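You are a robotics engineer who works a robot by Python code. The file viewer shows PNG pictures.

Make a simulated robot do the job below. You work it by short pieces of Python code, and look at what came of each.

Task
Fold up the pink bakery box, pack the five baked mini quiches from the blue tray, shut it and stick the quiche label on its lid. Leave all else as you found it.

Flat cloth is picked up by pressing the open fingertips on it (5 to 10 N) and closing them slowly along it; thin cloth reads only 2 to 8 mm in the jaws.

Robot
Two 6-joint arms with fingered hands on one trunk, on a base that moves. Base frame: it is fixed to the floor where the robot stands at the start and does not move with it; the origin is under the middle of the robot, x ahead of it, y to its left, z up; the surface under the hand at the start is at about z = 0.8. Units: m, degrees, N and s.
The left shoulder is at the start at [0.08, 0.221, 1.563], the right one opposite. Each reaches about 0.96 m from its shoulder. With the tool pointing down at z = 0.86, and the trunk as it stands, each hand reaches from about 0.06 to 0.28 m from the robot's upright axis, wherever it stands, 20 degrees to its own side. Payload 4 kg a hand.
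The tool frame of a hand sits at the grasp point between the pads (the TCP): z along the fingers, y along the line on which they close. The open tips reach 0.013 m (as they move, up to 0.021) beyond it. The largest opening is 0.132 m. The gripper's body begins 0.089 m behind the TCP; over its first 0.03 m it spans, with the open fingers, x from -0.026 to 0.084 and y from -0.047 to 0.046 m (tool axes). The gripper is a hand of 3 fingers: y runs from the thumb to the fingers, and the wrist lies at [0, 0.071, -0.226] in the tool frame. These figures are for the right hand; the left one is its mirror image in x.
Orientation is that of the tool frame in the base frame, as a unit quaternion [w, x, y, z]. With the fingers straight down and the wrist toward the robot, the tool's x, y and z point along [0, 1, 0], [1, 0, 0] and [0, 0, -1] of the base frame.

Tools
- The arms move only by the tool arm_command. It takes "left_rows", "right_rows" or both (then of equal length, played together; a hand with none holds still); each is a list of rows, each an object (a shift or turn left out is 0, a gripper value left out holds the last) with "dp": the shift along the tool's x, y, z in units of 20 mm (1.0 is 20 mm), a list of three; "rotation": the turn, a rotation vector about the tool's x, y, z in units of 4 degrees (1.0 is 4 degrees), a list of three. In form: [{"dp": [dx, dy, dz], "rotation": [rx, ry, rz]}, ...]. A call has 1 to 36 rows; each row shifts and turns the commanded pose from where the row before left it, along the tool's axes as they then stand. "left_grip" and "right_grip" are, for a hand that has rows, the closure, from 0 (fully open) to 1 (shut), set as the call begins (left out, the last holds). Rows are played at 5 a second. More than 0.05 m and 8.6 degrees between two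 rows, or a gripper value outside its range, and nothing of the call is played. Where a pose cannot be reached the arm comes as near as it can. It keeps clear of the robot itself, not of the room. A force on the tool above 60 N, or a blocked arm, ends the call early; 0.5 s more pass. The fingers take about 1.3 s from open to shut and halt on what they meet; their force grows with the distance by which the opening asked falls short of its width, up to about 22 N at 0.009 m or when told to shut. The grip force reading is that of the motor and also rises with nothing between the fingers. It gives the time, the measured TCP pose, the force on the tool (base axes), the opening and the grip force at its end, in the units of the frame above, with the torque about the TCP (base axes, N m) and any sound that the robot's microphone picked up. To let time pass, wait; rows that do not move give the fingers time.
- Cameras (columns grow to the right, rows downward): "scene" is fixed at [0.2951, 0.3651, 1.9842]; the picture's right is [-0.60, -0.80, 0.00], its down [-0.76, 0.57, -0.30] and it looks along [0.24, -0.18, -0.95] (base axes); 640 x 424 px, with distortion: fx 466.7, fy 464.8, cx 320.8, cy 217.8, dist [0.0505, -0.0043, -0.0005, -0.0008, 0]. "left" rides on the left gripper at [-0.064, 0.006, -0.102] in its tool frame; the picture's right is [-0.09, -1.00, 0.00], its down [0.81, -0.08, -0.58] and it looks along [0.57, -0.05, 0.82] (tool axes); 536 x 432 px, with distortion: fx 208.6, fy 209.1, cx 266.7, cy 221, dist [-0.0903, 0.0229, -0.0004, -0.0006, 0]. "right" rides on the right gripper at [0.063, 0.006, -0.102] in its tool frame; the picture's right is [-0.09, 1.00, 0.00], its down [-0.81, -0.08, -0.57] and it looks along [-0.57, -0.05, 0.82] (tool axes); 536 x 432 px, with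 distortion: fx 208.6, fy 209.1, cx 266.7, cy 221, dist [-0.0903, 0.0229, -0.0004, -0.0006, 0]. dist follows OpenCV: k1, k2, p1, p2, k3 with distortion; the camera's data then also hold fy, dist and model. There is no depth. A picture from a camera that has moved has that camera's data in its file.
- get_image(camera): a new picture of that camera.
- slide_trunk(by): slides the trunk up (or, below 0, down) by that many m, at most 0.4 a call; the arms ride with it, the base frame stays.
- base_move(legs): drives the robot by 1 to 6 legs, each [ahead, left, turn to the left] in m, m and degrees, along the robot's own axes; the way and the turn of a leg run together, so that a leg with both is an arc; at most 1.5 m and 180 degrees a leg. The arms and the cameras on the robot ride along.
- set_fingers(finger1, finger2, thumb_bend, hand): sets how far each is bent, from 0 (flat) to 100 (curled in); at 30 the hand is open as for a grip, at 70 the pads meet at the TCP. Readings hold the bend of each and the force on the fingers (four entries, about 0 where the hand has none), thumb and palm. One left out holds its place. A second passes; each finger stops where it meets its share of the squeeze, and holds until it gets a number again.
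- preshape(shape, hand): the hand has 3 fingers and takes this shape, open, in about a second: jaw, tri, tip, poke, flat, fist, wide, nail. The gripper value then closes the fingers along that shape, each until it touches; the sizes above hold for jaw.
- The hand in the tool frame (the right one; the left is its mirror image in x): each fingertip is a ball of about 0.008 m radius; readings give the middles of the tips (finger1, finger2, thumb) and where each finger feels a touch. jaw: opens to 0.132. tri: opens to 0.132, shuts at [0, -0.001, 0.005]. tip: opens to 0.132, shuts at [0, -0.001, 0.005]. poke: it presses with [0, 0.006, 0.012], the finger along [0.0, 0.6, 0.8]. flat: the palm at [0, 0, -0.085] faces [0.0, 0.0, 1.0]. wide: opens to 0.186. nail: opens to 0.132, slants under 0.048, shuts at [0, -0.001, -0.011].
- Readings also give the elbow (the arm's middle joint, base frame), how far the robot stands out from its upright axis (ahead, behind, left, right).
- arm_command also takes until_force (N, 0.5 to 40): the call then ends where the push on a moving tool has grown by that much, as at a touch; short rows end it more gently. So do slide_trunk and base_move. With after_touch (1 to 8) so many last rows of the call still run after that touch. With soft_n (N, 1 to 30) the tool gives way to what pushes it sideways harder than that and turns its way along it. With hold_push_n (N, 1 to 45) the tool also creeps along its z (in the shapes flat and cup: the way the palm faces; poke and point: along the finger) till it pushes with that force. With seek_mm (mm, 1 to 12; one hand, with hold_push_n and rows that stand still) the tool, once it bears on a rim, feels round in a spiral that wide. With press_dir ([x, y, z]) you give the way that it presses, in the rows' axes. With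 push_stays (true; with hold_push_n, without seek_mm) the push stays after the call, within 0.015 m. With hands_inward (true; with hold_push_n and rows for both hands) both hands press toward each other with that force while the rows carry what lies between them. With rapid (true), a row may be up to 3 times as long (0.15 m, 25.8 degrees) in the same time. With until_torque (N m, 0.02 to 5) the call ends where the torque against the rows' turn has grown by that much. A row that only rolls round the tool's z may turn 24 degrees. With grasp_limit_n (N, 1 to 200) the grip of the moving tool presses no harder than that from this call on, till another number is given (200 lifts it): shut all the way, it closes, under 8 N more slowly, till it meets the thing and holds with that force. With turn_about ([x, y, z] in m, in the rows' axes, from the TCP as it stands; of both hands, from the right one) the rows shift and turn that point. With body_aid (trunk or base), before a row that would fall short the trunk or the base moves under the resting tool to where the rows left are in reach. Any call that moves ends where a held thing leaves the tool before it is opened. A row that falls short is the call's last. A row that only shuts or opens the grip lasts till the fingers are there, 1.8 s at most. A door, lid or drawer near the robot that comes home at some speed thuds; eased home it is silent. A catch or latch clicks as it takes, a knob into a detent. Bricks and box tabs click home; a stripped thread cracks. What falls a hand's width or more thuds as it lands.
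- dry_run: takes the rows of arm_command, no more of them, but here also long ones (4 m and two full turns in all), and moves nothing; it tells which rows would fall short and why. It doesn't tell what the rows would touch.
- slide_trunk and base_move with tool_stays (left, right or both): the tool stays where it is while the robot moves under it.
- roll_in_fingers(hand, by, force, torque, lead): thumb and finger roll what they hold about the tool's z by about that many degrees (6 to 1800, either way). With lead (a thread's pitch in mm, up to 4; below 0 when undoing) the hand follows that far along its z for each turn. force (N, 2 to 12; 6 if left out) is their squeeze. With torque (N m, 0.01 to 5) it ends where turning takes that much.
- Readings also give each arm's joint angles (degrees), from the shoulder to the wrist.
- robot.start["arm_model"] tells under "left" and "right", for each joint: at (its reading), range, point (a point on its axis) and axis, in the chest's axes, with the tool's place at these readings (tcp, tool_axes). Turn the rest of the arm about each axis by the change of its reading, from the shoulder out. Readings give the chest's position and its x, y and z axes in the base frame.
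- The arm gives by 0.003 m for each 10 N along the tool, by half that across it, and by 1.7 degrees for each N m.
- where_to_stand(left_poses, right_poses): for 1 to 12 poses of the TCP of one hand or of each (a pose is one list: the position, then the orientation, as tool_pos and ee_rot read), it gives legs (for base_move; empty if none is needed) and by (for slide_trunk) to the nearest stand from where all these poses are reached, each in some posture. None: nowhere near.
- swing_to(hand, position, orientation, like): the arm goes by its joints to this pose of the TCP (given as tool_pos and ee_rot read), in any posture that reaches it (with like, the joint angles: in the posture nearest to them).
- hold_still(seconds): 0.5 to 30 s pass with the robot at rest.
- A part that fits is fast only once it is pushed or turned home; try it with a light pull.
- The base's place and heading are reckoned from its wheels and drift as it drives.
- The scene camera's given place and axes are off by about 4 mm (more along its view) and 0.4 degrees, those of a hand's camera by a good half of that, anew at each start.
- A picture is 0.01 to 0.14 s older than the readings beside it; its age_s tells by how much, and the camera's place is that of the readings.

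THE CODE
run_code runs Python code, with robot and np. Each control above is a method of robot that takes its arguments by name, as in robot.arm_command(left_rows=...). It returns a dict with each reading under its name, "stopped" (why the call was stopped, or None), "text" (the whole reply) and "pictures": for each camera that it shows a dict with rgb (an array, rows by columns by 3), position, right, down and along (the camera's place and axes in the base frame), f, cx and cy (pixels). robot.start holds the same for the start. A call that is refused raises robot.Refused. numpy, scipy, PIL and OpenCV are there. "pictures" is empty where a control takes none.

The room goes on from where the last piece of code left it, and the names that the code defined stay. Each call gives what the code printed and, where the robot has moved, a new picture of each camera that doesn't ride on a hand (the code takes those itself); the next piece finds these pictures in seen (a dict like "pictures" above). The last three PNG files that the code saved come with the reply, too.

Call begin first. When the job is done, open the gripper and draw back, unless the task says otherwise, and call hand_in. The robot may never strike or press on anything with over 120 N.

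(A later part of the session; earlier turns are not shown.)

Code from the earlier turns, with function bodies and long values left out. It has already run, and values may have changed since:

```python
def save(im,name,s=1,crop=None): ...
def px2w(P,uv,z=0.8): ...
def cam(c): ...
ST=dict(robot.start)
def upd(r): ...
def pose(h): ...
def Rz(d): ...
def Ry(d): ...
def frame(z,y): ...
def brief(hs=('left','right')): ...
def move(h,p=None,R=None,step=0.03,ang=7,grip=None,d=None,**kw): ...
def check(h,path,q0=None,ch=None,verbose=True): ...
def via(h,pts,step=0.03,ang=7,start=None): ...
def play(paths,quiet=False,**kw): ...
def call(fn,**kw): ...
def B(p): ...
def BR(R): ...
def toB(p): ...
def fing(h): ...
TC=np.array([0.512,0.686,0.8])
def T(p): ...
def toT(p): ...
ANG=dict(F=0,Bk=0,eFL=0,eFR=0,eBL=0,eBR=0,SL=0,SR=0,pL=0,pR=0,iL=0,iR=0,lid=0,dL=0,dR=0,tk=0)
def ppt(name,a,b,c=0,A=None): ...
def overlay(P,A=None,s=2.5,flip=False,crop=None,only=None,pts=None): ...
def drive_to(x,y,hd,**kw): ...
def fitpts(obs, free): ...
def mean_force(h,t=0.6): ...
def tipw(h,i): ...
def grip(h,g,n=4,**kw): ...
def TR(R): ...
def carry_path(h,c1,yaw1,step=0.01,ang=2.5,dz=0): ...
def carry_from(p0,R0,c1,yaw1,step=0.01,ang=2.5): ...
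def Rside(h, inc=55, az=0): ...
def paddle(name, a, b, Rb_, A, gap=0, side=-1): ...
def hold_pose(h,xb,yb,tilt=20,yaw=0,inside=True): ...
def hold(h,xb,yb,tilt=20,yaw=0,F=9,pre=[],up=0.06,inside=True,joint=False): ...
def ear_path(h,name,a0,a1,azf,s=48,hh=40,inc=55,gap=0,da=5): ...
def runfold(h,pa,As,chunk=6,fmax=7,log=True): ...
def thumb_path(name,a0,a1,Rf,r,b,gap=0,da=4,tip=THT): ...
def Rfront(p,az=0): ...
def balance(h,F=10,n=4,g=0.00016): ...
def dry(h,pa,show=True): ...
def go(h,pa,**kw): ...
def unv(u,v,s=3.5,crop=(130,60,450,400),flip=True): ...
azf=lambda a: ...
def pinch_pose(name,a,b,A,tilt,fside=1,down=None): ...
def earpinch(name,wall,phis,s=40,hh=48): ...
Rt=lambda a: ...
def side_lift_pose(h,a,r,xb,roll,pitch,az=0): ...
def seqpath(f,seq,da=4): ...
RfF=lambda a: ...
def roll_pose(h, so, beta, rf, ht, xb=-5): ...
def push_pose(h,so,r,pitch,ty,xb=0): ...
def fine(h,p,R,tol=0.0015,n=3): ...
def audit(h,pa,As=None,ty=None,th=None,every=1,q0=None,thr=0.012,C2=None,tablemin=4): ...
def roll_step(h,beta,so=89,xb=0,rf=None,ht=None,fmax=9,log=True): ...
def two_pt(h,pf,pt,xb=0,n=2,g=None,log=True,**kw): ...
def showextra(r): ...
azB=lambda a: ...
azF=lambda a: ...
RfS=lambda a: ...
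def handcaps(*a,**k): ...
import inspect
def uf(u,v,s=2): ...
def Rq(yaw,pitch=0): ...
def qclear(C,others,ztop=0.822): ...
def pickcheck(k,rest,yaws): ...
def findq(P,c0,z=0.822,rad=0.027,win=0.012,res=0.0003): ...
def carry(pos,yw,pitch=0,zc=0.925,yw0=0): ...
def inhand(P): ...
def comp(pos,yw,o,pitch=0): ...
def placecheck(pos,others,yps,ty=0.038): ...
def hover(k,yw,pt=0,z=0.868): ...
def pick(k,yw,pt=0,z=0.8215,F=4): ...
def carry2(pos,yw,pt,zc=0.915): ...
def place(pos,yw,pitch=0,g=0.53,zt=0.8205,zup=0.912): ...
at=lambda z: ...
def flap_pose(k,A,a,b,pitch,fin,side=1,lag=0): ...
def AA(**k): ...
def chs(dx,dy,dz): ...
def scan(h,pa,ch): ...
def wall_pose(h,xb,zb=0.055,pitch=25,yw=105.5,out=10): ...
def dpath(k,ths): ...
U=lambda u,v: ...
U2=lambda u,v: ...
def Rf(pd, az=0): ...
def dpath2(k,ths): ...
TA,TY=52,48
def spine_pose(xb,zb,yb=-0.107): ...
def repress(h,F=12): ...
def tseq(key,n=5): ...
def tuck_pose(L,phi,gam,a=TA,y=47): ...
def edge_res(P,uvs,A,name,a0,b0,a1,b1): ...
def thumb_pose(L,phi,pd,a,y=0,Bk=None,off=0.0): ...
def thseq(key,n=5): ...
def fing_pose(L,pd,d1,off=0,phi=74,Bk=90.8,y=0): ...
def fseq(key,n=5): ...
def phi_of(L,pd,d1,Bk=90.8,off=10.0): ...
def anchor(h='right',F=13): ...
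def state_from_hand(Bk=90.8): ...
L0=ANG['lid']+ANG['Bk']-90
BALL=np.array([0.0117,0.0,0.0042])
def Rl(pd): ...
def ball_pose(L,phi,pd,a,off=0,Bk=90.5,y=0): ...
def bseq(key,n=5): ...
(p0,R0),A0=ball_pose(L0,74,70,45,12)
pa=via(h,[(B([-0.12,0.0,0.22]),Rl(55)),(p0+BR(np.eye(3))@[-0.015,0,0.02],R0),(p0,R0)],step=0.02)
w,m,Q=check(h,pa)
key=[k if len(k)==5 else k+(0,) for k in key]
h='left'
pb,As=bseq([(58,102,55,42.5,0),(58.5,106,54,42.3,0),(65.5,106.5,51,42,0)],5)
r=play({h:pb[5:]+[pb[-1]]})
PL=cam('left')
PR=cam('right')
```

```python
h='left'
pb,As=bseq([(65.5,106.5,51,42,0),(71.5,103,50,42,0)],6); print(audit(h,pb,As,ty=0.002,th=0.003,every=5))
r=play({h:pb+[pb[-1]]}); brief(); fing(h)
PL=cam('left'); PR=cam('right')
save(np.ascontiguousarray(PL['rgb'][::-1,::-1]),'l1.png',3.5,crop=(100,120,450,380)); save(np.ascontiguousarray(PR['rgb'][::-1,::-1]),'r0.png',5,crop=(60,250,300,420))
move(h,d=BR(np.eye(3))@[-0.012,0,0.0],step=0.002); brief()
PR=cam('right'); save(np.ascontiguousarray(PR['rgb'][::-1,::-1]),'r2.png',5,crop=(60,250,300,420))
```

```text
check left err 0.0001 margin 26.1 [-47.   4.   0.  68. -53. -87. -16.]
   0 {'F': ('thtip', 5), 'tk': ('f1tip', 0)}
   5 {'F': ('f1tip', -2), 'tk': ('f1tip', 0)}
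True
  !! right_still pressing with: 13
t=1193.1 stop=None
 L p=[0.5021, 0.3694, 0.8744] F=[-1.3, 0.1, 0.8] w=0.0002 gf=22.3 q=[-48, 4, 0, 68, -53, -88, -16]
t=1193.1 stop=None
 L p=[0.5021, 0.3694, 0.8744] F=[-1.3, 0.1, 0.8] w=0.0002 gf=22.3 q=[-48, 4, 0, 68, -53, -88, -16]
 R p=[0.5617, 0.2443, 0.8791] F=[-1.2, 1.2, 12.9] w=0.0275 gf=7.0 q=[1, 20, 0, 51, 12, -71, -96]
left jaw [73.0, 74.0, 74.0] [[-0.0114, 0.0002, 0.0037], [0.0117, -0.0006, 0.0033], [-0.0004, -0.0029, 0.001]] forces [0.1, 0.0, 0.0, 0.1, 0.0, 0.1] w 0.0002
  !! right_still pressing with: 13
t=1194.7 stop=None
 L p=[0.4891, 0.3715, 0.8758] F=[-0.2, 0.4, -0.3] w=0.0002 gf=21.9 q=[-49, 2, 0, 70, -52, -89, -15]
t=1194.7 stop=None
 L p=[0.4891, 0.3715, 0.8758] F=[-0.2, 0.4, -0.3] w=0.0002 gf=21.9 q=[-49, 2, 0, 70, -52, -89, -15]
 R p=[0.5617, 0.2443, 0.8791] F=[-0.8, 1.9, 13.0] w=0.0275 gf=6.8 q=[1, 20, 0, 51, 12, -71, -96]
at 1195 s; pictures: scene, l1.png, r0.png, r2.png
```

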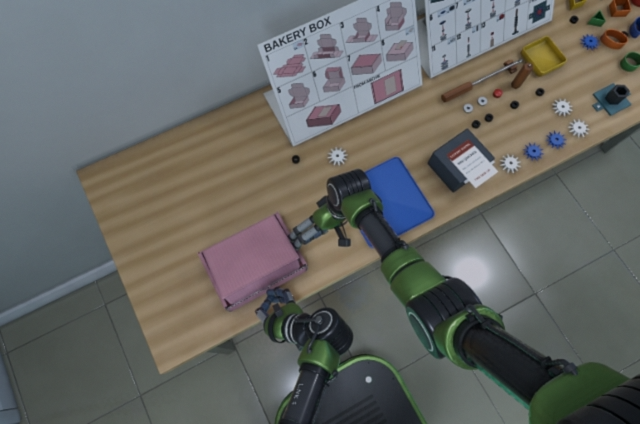

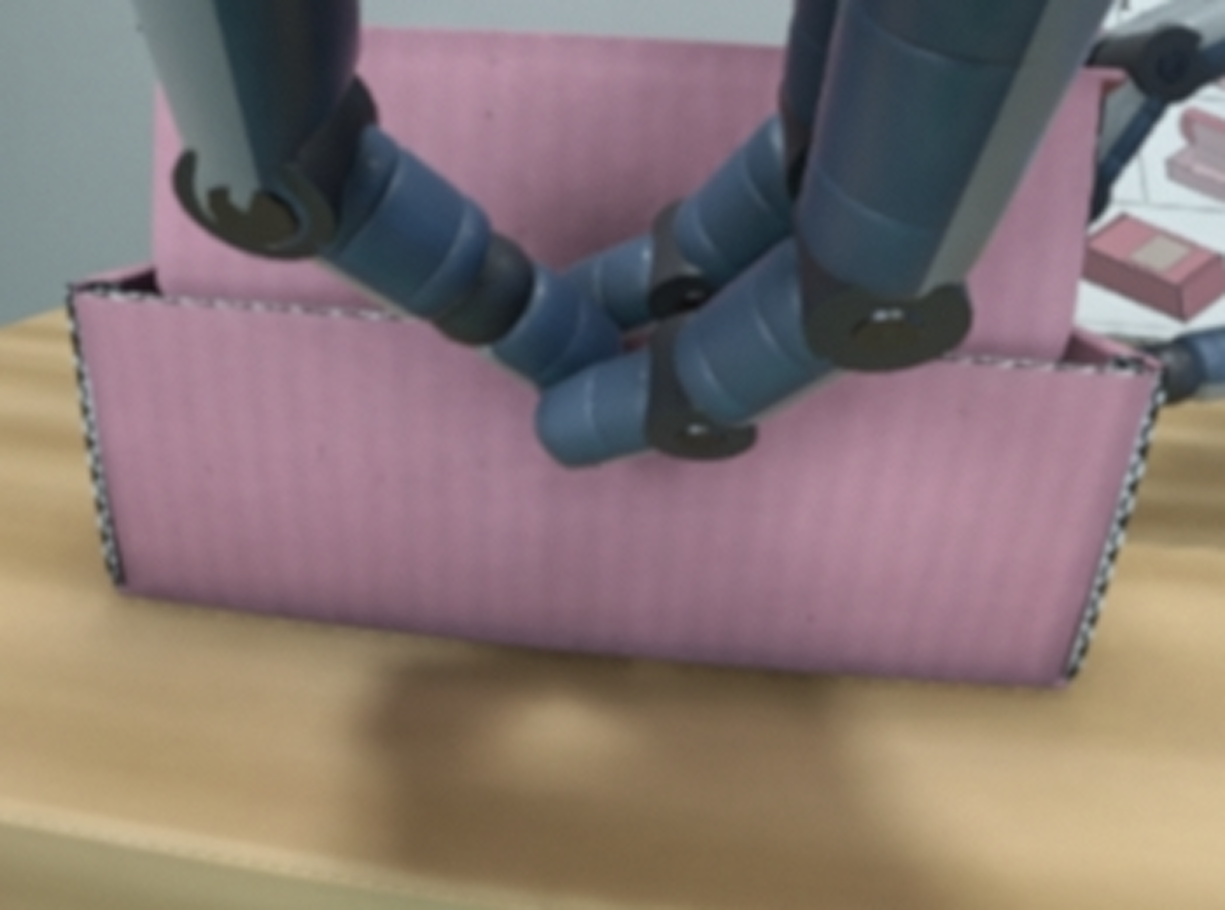

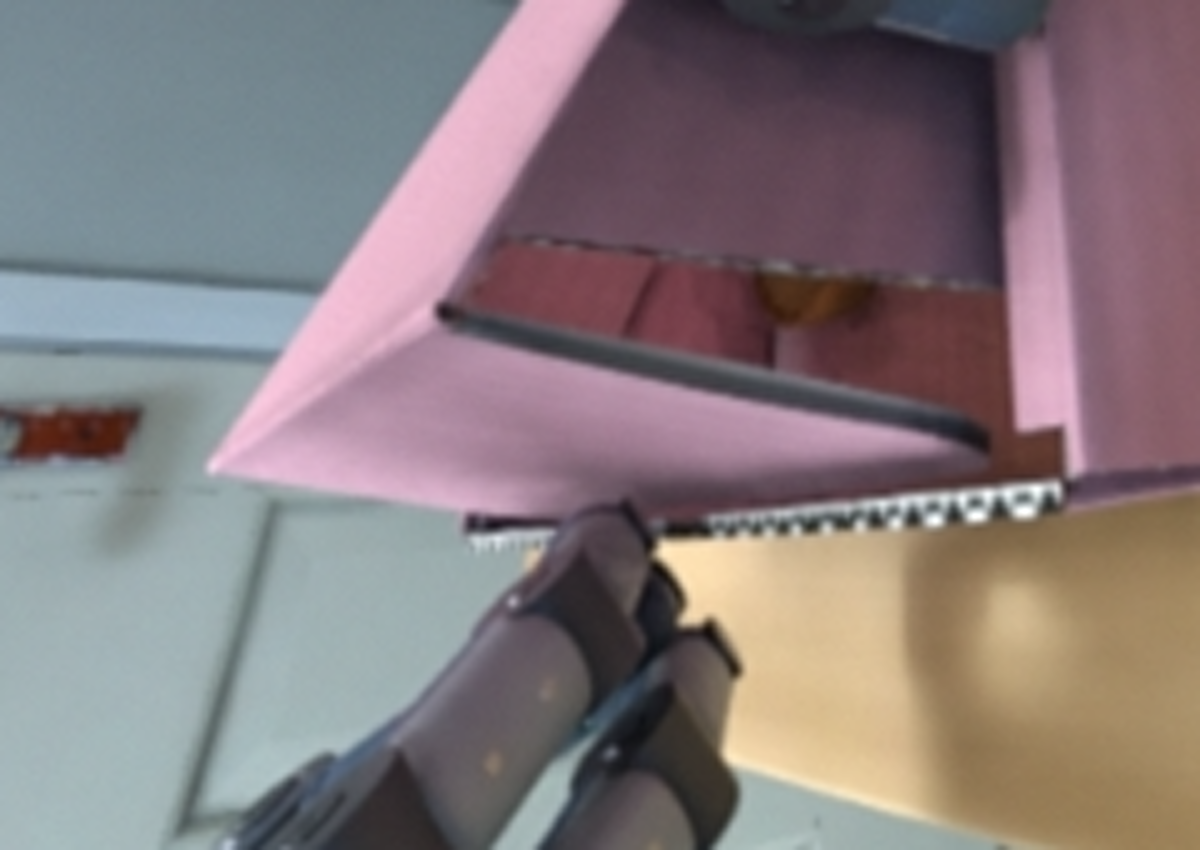

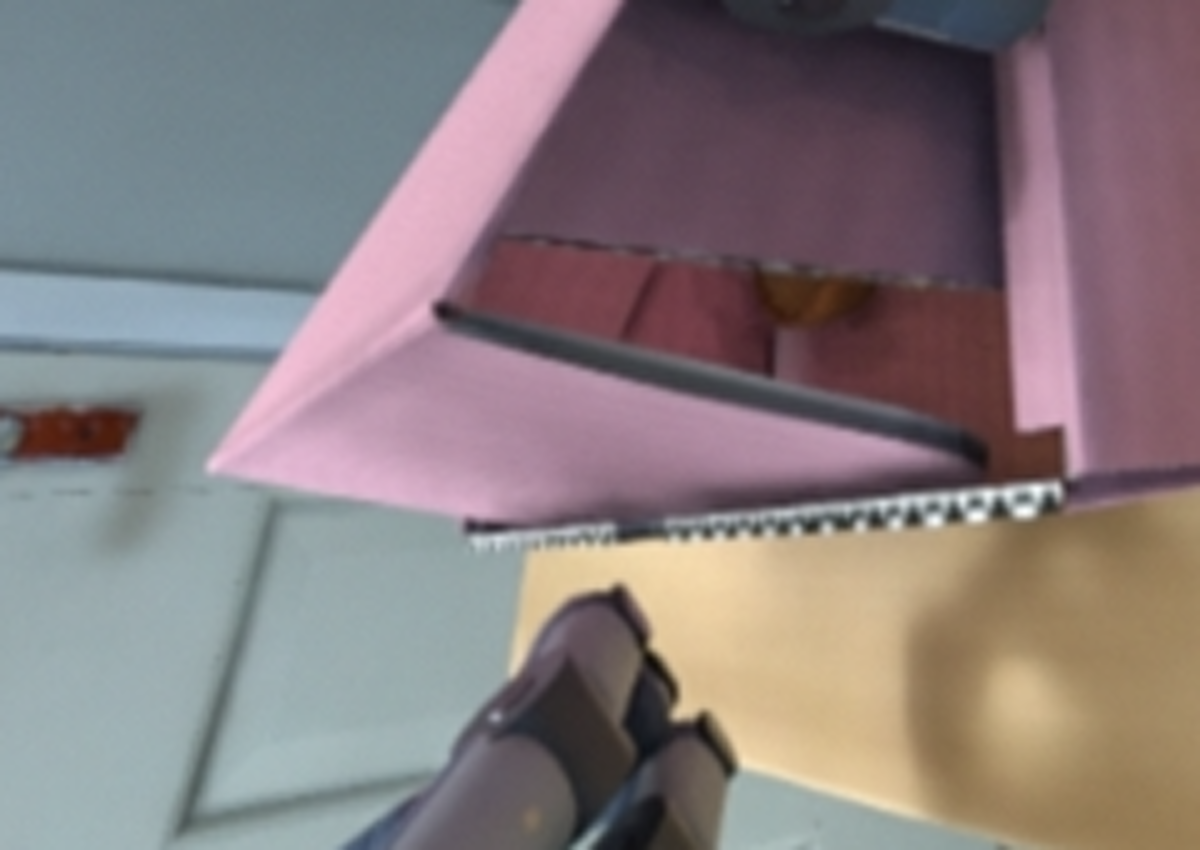

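```python
h='left'; BALL2=np.array([-0.0114,0.0,0.0037])
def top_pose(L,pd,d1,off=0,y=0):
    A=AA(lid=L-0.5,tk=90+(90-L)*0.6,Bk=90.5); R=Rl(pd); c=B(ppt('lid',150-d1,y,-10-off,A=A)); return (c-R@BALL2,R),A
p,R=pose(h); (p0,R0),A0=top_pose(71.5,70,24,10)
pa=via(h,[(p+BR(np.eye(3))@[-0.012,0,0.03],R),(np.r_[B([-0.10,0,0])[:2],p0[2]+0.012],R0),(p0+[0,0,0.012],R0),(p0,R0)],step=0.015)
print(audit(h,pa,[A0]*len(pa),ty=0.002,th=0.003)); go(h,pa); fine(h,p0,R0)
tp=[top_pose(71.5,70,24,o) for o in (7,4,1)]+[top_pose(L,70,24+(L-71.5)*0.14) for L in np.arange(73,83.1,1.25)]
r=play({h:[t[0] for t in tp]}); brief()
PL=cam('left'); PR=cam('right')
save(overlay(PL,tp[-1][1],s=2,flip=True,only=['lid','F']),'l1.png'); save(overlay(PR,tp[-1][1],s=2,flip=True,only=['lid','F']),'r1.png')
```

```text
check left err 0.0002 margin 10.5 [-35.  15.   0.  71. -43. -97. -48.]
   12 {'lid': ('f2tip', 10)}
True
  !! right_still pressing with: 13
t=1197.8 stop=None
 L p=[0.5672, 0.3593, 0.9422] F=[-0.4, 0.1, 0.1] w=0.0002 gf=22.3 q=[-35, 15, 0, 72, -42, -98, -48]
  !! right_still pressing with: 13
  !! right_still pressing with: 13
 fine err [0.4 1.1 0.5]
  !! right_still pressing with: 13
t=1201.9 stop=None
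 L p=[0.5538, 0.3616, 0.9044] F=[-0.5, 0.1, 1.3] w=0.0002 gf=22.1 q=[-37, 14, 0, 66, -42, -93, -43]
t=1201.9 stop=None
 L p=[0.5538, 0.3616, 0.9044] F=[-0.5, 0.1, 1.3] w=0.0002 gf=22.1 q=[-37, 14, 0, 66, -42, -93, -43]
 R p=[0.5617, 0.2443, 0.8792] F=[0.0, 1.2, 13.5] w=0.0275 gf=6.6 q=[1, 19, 0, 52, 12, -71, -96]
at 1202 s; pictures: scene, l1.png, r1.png
```

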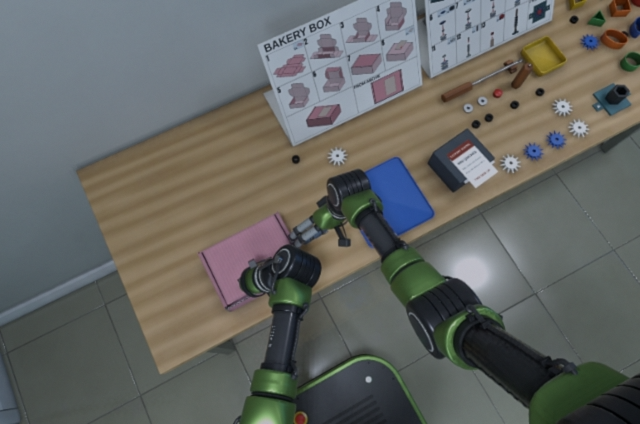

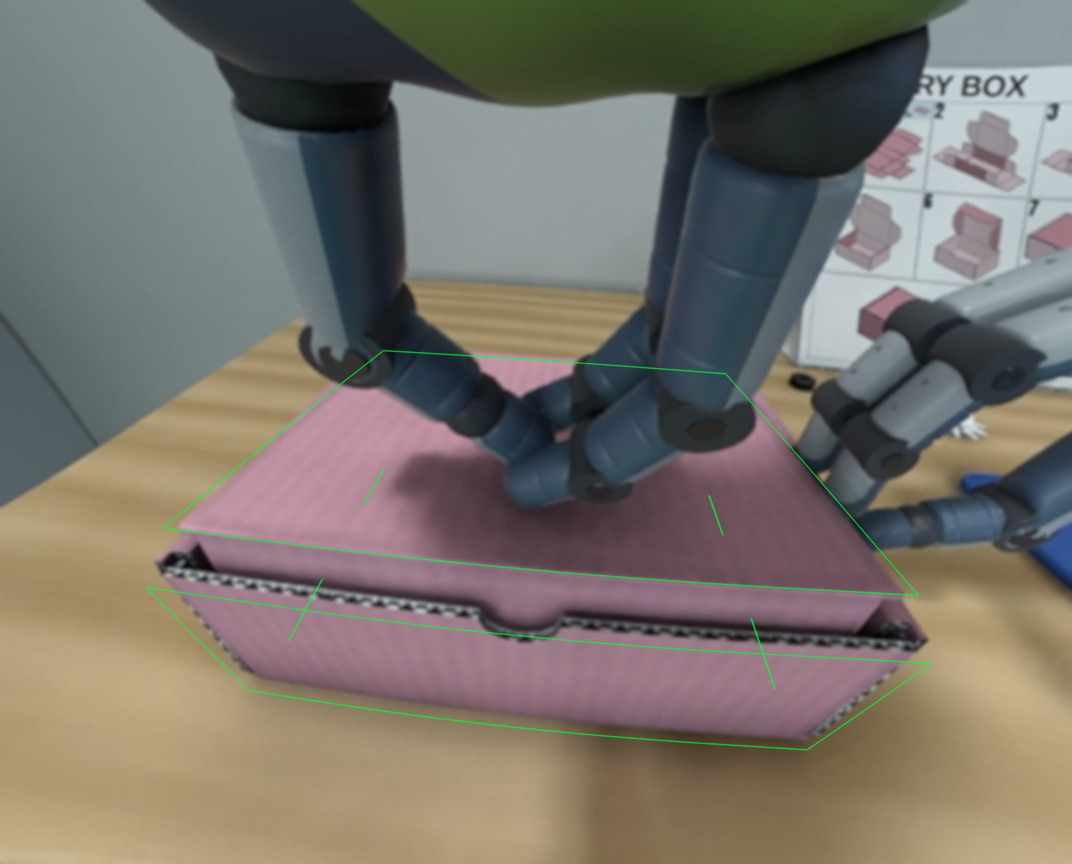

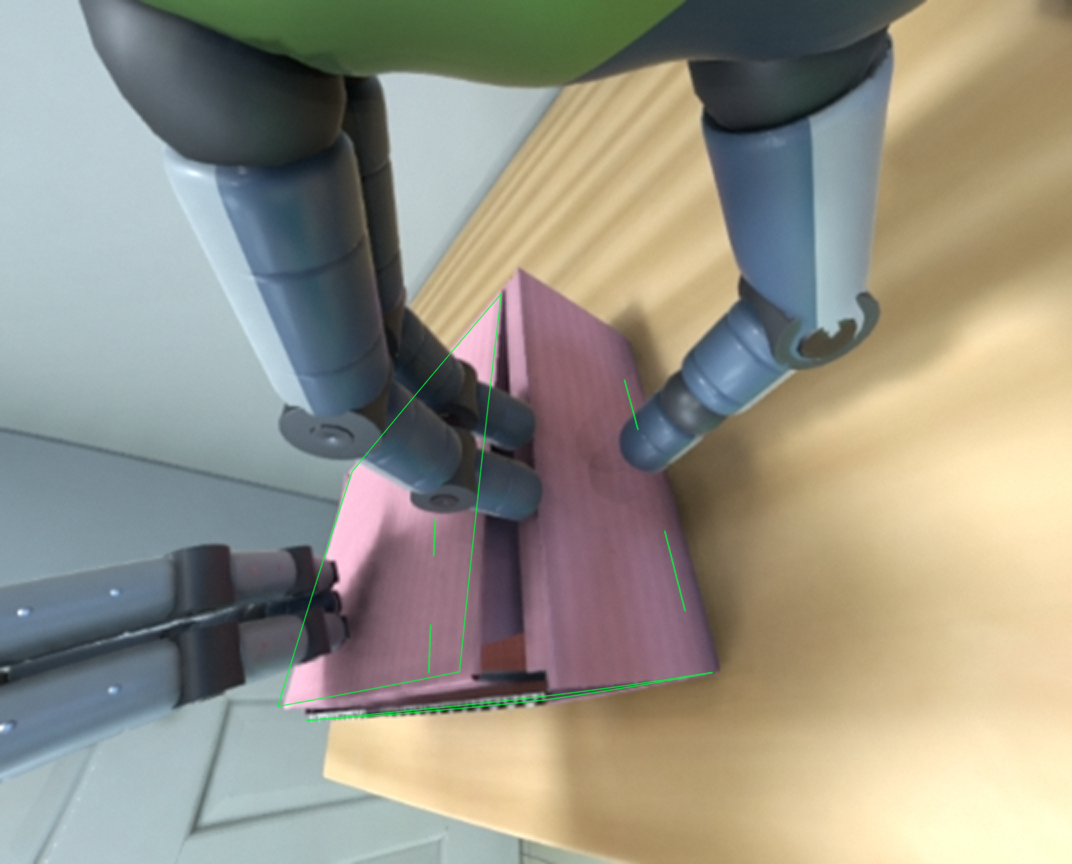

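```python
h='right'; p,R=pose(h)
go(h,via(h,[(p+[0,0,0.012],R),(p+BR(np.eye(3))@[-0.02,-0.05,0.04],R)],step=0.008))
h='left'
r=move(h,d=[0,0,-0.026],step=0.0015,until_force=6); print(r.get('heard'), toB(tipw(h,0)),toB(tipw(h,1)), mean_force(h))
PL=cam('left'); PR=cam('right')
save(np.ascontiguousarray(PL['rgb'][::-1,::-1]),'l1.png',2); save(np.ascontiguousarray(PR['rgb'][::-1,::-1]),'r1.png',2)
```

```text
!! stopped in row 5 (right hand): the held thing left the tool; the commanded pose is now the measured one
t=1203.2 stop=stopped in row 5 (right hand): the held thing left the tool; the commanded pose is now the measured one
 R p=[0.5571, 0.2408, 0.8886] F=[-0.1, 0.0, 0.1] w=0.0286 gf=0.0 q=[1, 18, 0, 56, 11, -74, -95]
  !! stopped in row 14 (left hand): the force on the tool changed by as much as was asked; the commanded pose now lies on the row's line, as far along as the tool got
t=1206.6 stop=stopped in row 14 (left hand): the force on the tool changed by as much as was asked; the commanded pose now lies on the row's line, as far along as the tool got
 L p=[0.5552, 0.3624, 0.8881] F=[-0.4, -0.5, 1.1] w=0.0002 gf=22.0 q=[-37, 15, 0, 63, -42, -91, -41]
None [-0.0472  0.0005  0.0816] [-0.0254  0.0009  0.0891] [-0.1 -0.2  1.1]
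at 1207 s; pictures: scene, l1.png, r1.png
```

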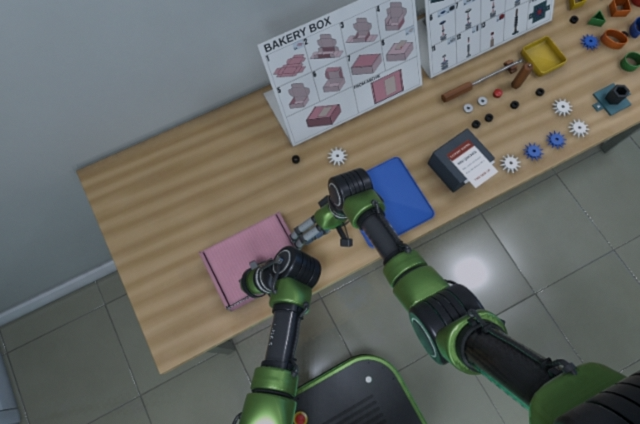

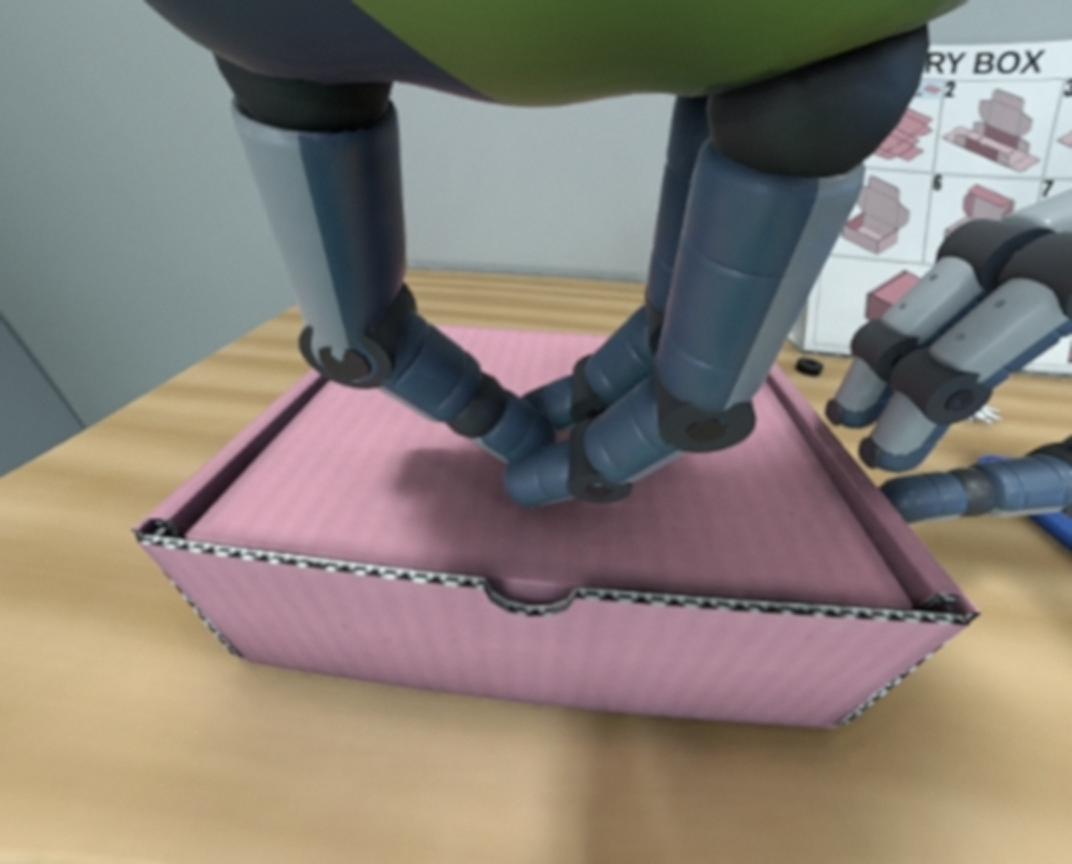

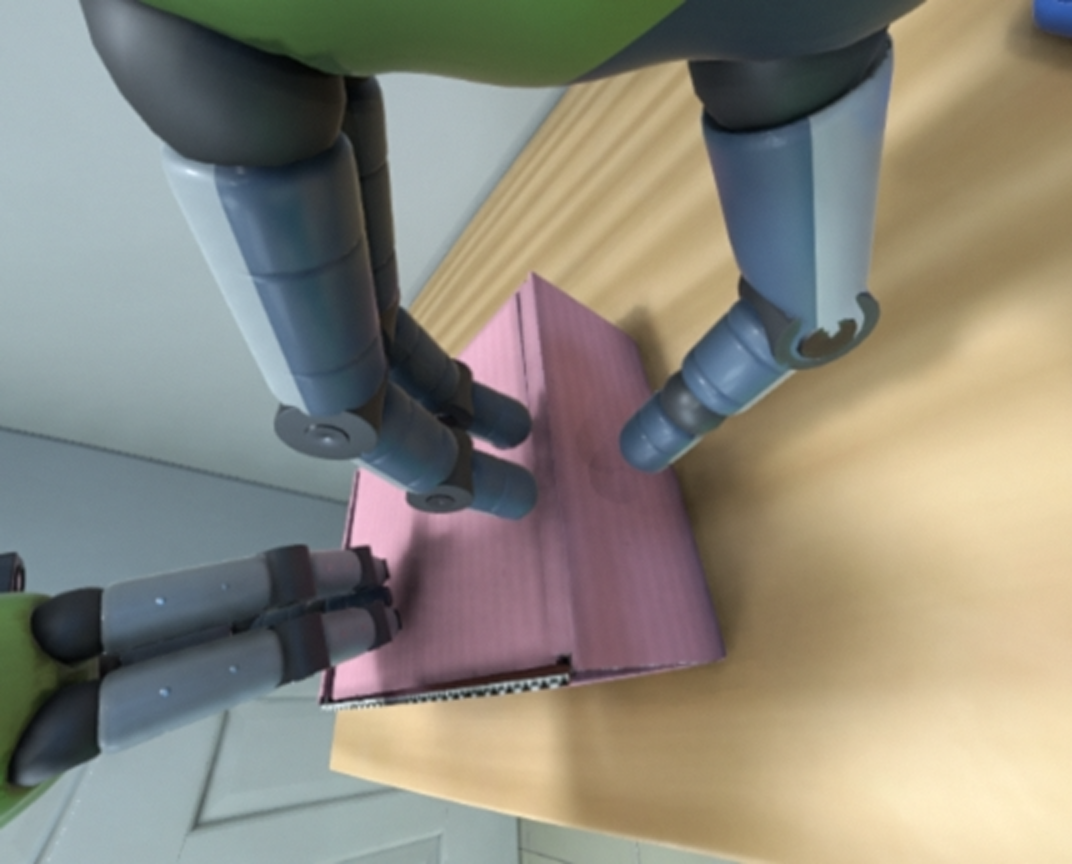

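```python
h='left'; p,R=pose(h)
go(h,via(h,[(p+[0,0,0.012],R)],step=0.003)); go(h,via(h,[(B([-0.07,0.06,0.15]),Rl(65)),(B([-0.09,0.17,0.17]),BR(Rz(-15))@BR(np.eye(3)).T@Rl(60))]))
h='right'; p,R=pose(h)
pa=via(h,[(p+BR(np.eye(3))@[-0.01,-0.03,0.03],R),(B([-0.06,-0.15,0.17]),Rq(20,25))]); print(audit(h,pa,[AA(lid=90,tk=90)]*len(pa))); go(h,pa)
grip('right',0,n=6); grip('left',0,n=6); upd(robot.hold_still(seconds=5))
ANG.update(lid=90,tk=90,Bk=90,F=90)
PL=cam('left'); PR=cam('right')
save(overlay(PL,s=2,flip=True,only=['lid','F','base']),'l1.png'); save(overlay(PR,s=2,flip=True,only=['lid','F','base']),'r1.png')
```

```text
t=1208.3 stop=None
 L p=[0.5547, 0.3629, 0.898] F=[-0.6, 0.4, 0.4] w=0.0002 gf=22.0 q=[-37, 14, 0, 66, -42, -92, -42]
t=1210.3 stop=None
 L p=[0.5263, 0.5385, 0.9741] F=[-0.9, 0.2, 0.0] w=0.0002 gf=22.6 q=[-15, -16, 0, 108, -44, -70, -70]
check right err 0.0000 margin 33.9 [-21.  -6.   0. 100. -42. -74. -76.]
True
t=1212.8 stop=None
 R p=[0.5148, 0.2165, 0.9707] F=[-0.2, 0.3, 0.0] w=0.0289 gf=0.1 q=[-21, -7, 0, 101, -42, -74, -76]
t=1215.0 stop=None
 R p=[0.5145, 0.2165, 0.9706] F=[0.4, 0.3, -0.6] w=0.1310 gf=0.1 q=[-21, -7, 0, 101, -42, -74, -76]
right jaw [30.0, 30.0, 31.0] [[0.0125, 0.0742, 0.0057], [-0.0121, 0.0735, 0.0047], [0.0001, -0.0747, 0.0042]] forces [0.0, 0.0, 0.0, 0.0, 0.0, 0.0] w 0.131
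t=1217.0 stop=None
 L p=[0.5264, 0.5385, 0.9741] F=[-0.3, -0.9, -0.3] w=0.1320 gf=0.1 q=[-16, -16, 0, 108, -44, -70, -70]
left jaw [30.0, 30.0, 28.0] [[-0.0119, 0.0739, 0.0057], [0.0122, 0.0739, 0.0061], [0.0001, -0.0755, 0.004]] forces [0.0, 0.0, 0.1, 0.0, 0.1, 0.0] w 0.132
at 1222 s; pictures: scene, l1.png, r1.png
```

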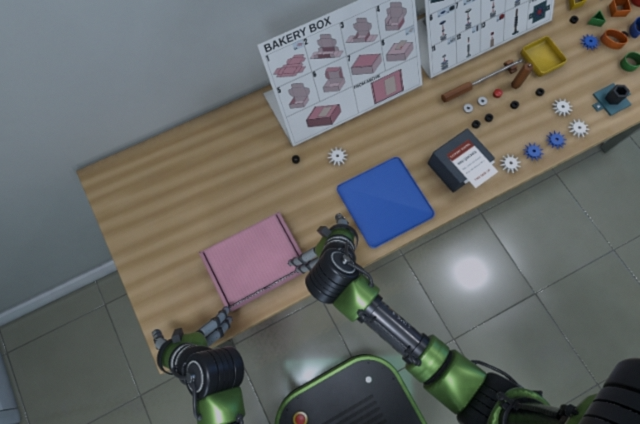

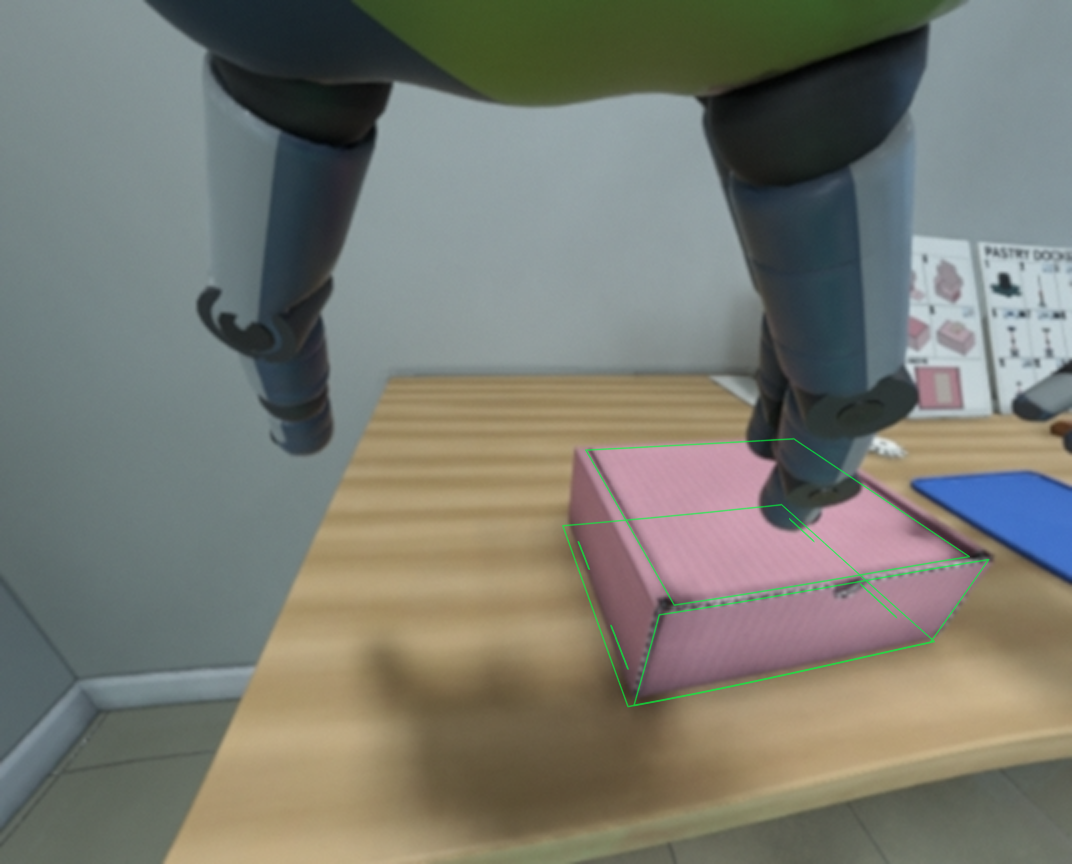

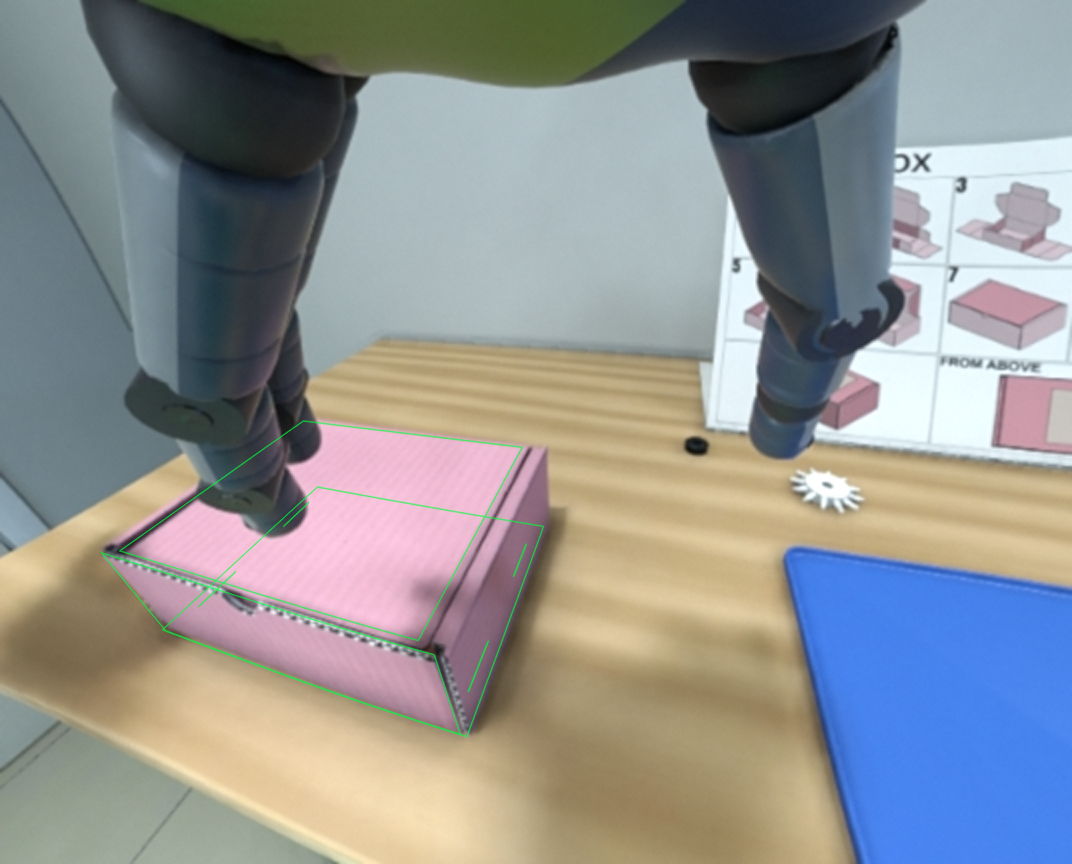

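```python
t=T([-0.56,-0.70,0]); print(t)
r=drive_to(t[0],t[1],-8.6)
h='right'
pa=via(h,[([0.43,-0.22,0.98],Rz(-9)@Ry(-5)@frame([0,0,-1],[0,1,0]))]); print(audit(h,pa)); go(h,pa)
D1=cam('right'); save(np.ascontiguousarray(D1['rgb'][::-1,::-1]),'d1.png',2.5)
pa=via(h,[([0.36,-0.16,0.90],Rz(-35)@Ry(-35)@frame([0,0,-1],[0,1,0]))]); print(audit(h,pa)); go(h,pa)
D2=cam('right'); save(np.ascontiguousarray(D2['rgb'][::-1,::-1]),'d2.png',2.5)
```

```text
[ 0.6575 -0.1986  0.8   ]
  !! stopped in leg 1: the force on the tool passed its limit at 63 N (the readings are from after the stop); the commanded pose is now the measured one
t=1234.6 stop=stopped in leg 1: the force on the tool passed its limit at 63 N (the readings are from after the stop); the commanded pose is now the measured one
 L p=[0.9083, 0.1855, 0.9748] F=[-0.3, -0.4, 0.6] w=0.1320 gf=0.1 q=[-15, -16, 0, 108, -44, -70, -70]
 R p=[0.8895, -0.1379, 0.9814] F=[-5.3, -1.4, 5.3] w=0.1291 gf=0.1 q=[-25, -8, 0, 103, -47, -82, -70]
 base [0.4139, 0.0583, -7.2] chest [0.4156, 0.0578, 1.5662]
check right err 0.1881 margin 0.0 [-107.  -54.    0.  132.   30. -105.   57.]
False
DRY: right hand would fall short: row 15, 16 (row 15: joint 1, 5 at its end (1 is at the shoulder); short by 0.023 m and 1.0 degrees; no clear posture reaches the last pose from here; it does with the base -0.1 m ahead and 0.0 to the left; it does with the tool turned by [2.0, 15.0, 0.0] degrees about the base axes; with body_aid the robot looks for a place from which the rows are in reach)
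Traceback (most recent call last):
  File "code171", line 4, in <module>
    pa=via(h,[([0.43,-0.22,0.98],Rz(-9)@Ry(-5)@frame([0,0,-1],[0,1,0]))]); print(audit(h,pa)); go(h,pa)
                                                                                               ~~^^^^^^
  File "code52", line 8, in go
    if not dry(h,pa): raise RuntimeError('dry run fails')
                      ^^^^^^^^^^^^^^^^^^^^^^^^^^^^^^^^^^^
RuntimeError: dry run fails
at 1235 s; hardest force stop 63 N; pictures: scene
```

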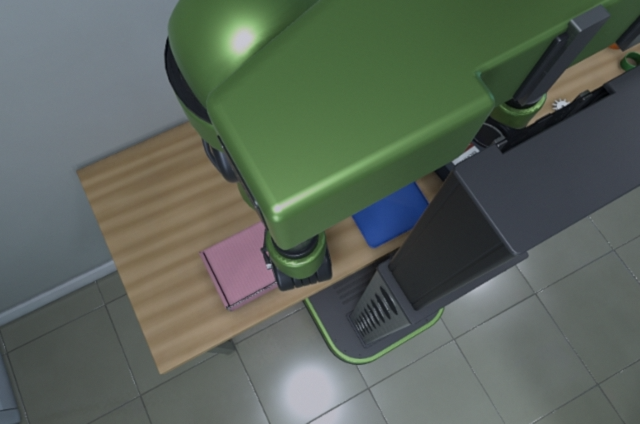

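```python
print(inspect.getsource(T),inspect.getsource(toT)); print(TY,TC)
TY=-9
print(T([-0.56,-0.70,0]))
PL=cam('left'); PR=cam('right')
save(np.ascontiguousarray(PL['rgb'][::-1,::-1]),'l1.png',2); save(np.ascontiguousarray(PR['rgb'][::-1,::-1]),'r1.png',2)
print(ST['text'][:1500])
```

```text
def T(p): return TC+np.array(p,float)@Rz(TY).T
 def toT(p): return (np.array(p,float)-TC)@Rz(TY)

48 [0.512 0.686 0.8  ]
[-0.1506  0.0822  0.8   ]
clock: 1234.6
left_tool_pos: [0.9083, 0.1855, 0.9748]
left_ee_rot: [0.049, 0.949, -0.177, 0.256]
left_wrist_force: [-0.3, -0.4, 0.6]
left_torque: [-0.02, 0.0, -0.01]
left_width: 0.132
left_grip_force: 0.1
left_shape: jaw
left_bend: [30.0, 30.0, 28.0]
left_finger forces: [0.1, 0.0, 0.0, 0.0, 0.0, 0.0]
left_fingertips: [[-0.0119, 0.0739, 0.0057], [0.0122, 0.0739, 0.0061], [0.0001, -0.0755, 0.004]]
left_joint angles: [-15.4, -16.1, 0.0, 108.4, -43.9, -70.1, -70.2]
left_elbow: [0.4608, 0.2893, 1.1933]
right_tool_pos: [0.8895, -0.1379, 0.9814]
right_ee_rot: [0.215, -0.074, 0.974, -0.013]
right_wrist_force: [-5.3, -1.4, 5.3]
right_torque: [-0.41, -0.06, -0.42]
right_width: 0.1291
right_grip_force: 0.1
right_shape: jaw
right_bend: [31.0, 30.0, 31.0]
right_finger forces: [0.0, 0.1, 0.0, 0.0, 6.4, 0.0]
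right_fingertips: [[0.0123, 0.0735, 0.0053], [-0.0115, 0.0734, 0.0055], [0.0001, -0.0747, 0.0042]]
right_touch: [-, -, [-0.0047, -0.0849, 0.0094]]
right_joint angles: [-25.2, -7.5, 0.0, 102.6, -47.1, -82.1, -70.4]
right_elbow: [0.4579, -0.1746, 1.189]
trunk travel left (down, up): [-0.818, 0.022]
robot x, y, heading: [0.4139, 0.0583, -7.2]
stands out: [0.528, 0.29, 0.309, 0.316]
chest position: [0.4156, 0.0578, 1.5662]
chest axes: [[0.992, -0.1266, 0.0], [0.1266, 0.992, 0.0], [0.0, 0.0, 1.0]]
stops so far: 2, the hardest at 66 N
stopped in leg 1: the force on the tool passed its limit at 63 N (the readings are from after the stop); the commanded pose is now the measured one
at 1235 s; pictures: l1.png, r1.png
```

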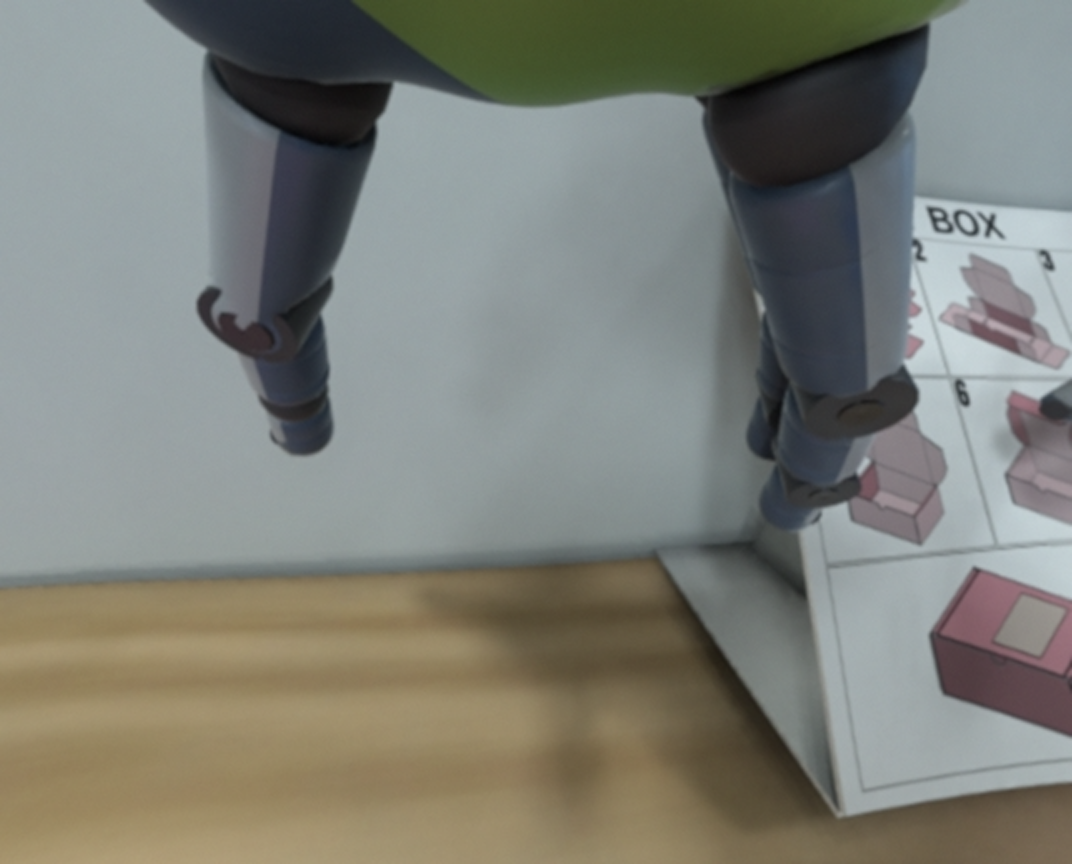

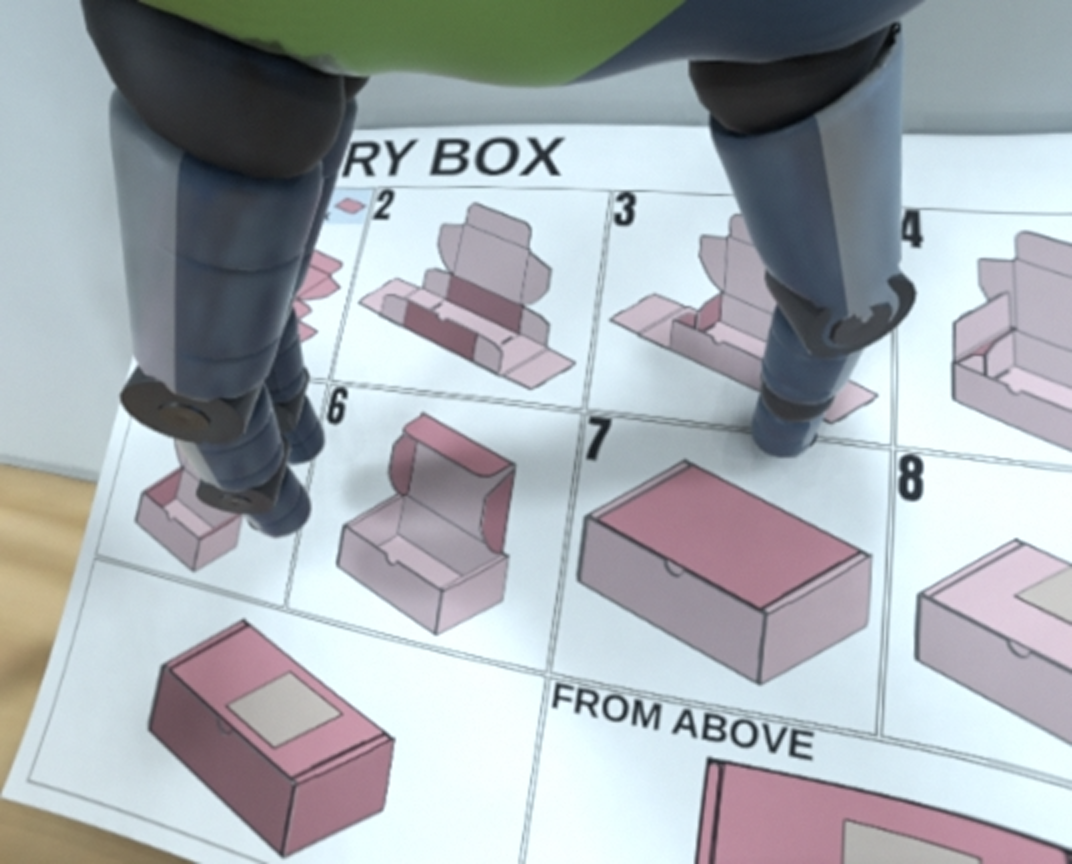

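```python
r=call('base_move',legs=[[-0.04,0,0]])
if not r['stopped']:
    r=call('base_move',legs=[[-0.50,0,0]])
print(toT(np.r_[ST['robot x, y, heading'][:2],0.8]))
```

```text
t=1236.4 stop=None
 L p=[0.8713, 0.1905, 0.9743] F=[0.1, -0.2, -0.7] w=0.1320 gf=0.1 q=[-15, -16, 0, 108, -44, -70, -70]
 R p=[0.8522, -0.1303, 0.9782] F=[0.7, 0.3, -0.6] w=0.1297 gf=0.1 q=[-25, -8, 0, 102, -46, -81, -71]
 base [0.3757, 0.0625, -6.9] chest [0.3796, 0.0626, 1.565]
t=1240.0 stop=None
 L p=[0.3644, 0.2515, 0.9749] F=[0.9, -0.3, 0.4] w=0.1320 gf=0.0 q=[-15, -16, 0, 108, -44, -70, -70]
 R p=[0.3404, -0.0695, 0.9788] F=[0.6, -0.8, 0.6] w=0.1297 gf=0.0 q=[-25, -8, 0, 103, -46, -81, -71]
 base [-0.1335, 0.1257, -7.5] chest [-0.1292, 0.1287, 1.5656]
[-0.5499 -0.6544  0.    ]
at 1240 s; pictures: scene
```

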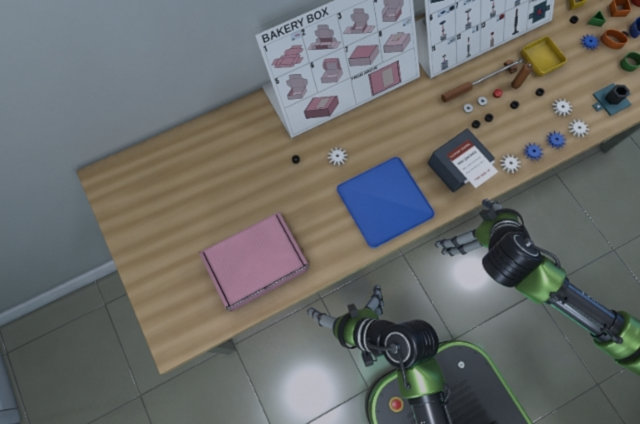

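```python
S0=robot.start['pictures']['scene']; S1=cam('scene')
a=S0['rgb'].astype(np.float32); b=S1['rgb'].astype(np.float32); b2=b*(a[20:120,20:200].mean()/b[20:120,20:200].mean())
d=np.clip(np.abs(a-b2).max(2)*3,0,255).astype(np.uint8)
save(np.dstack([d]*3),'diff.png',2)
save(np.vstack([S0['rgb'][0:230,230:640],S1['rgb'][0:230,230:640]]),'cmp.png',2.6)
for nm,u0,u1 in (('BL',(293,146),(292,138)),('BR',(423,88),(420,79))):
    print(nm,px2w(S1,[u0],0.8)[0],px2w(S1,[u1],0.8)[0])
```

```text
BL [0.812  0.0762 0.8   ] [0.8339 0.0639 0.8   ]
BR [ 0.7366 -0.3346  0.8   ] [ 0.7649 -0.3471  0.8   ]
at 1240 s; pictures: diff.png, cmp.png
```

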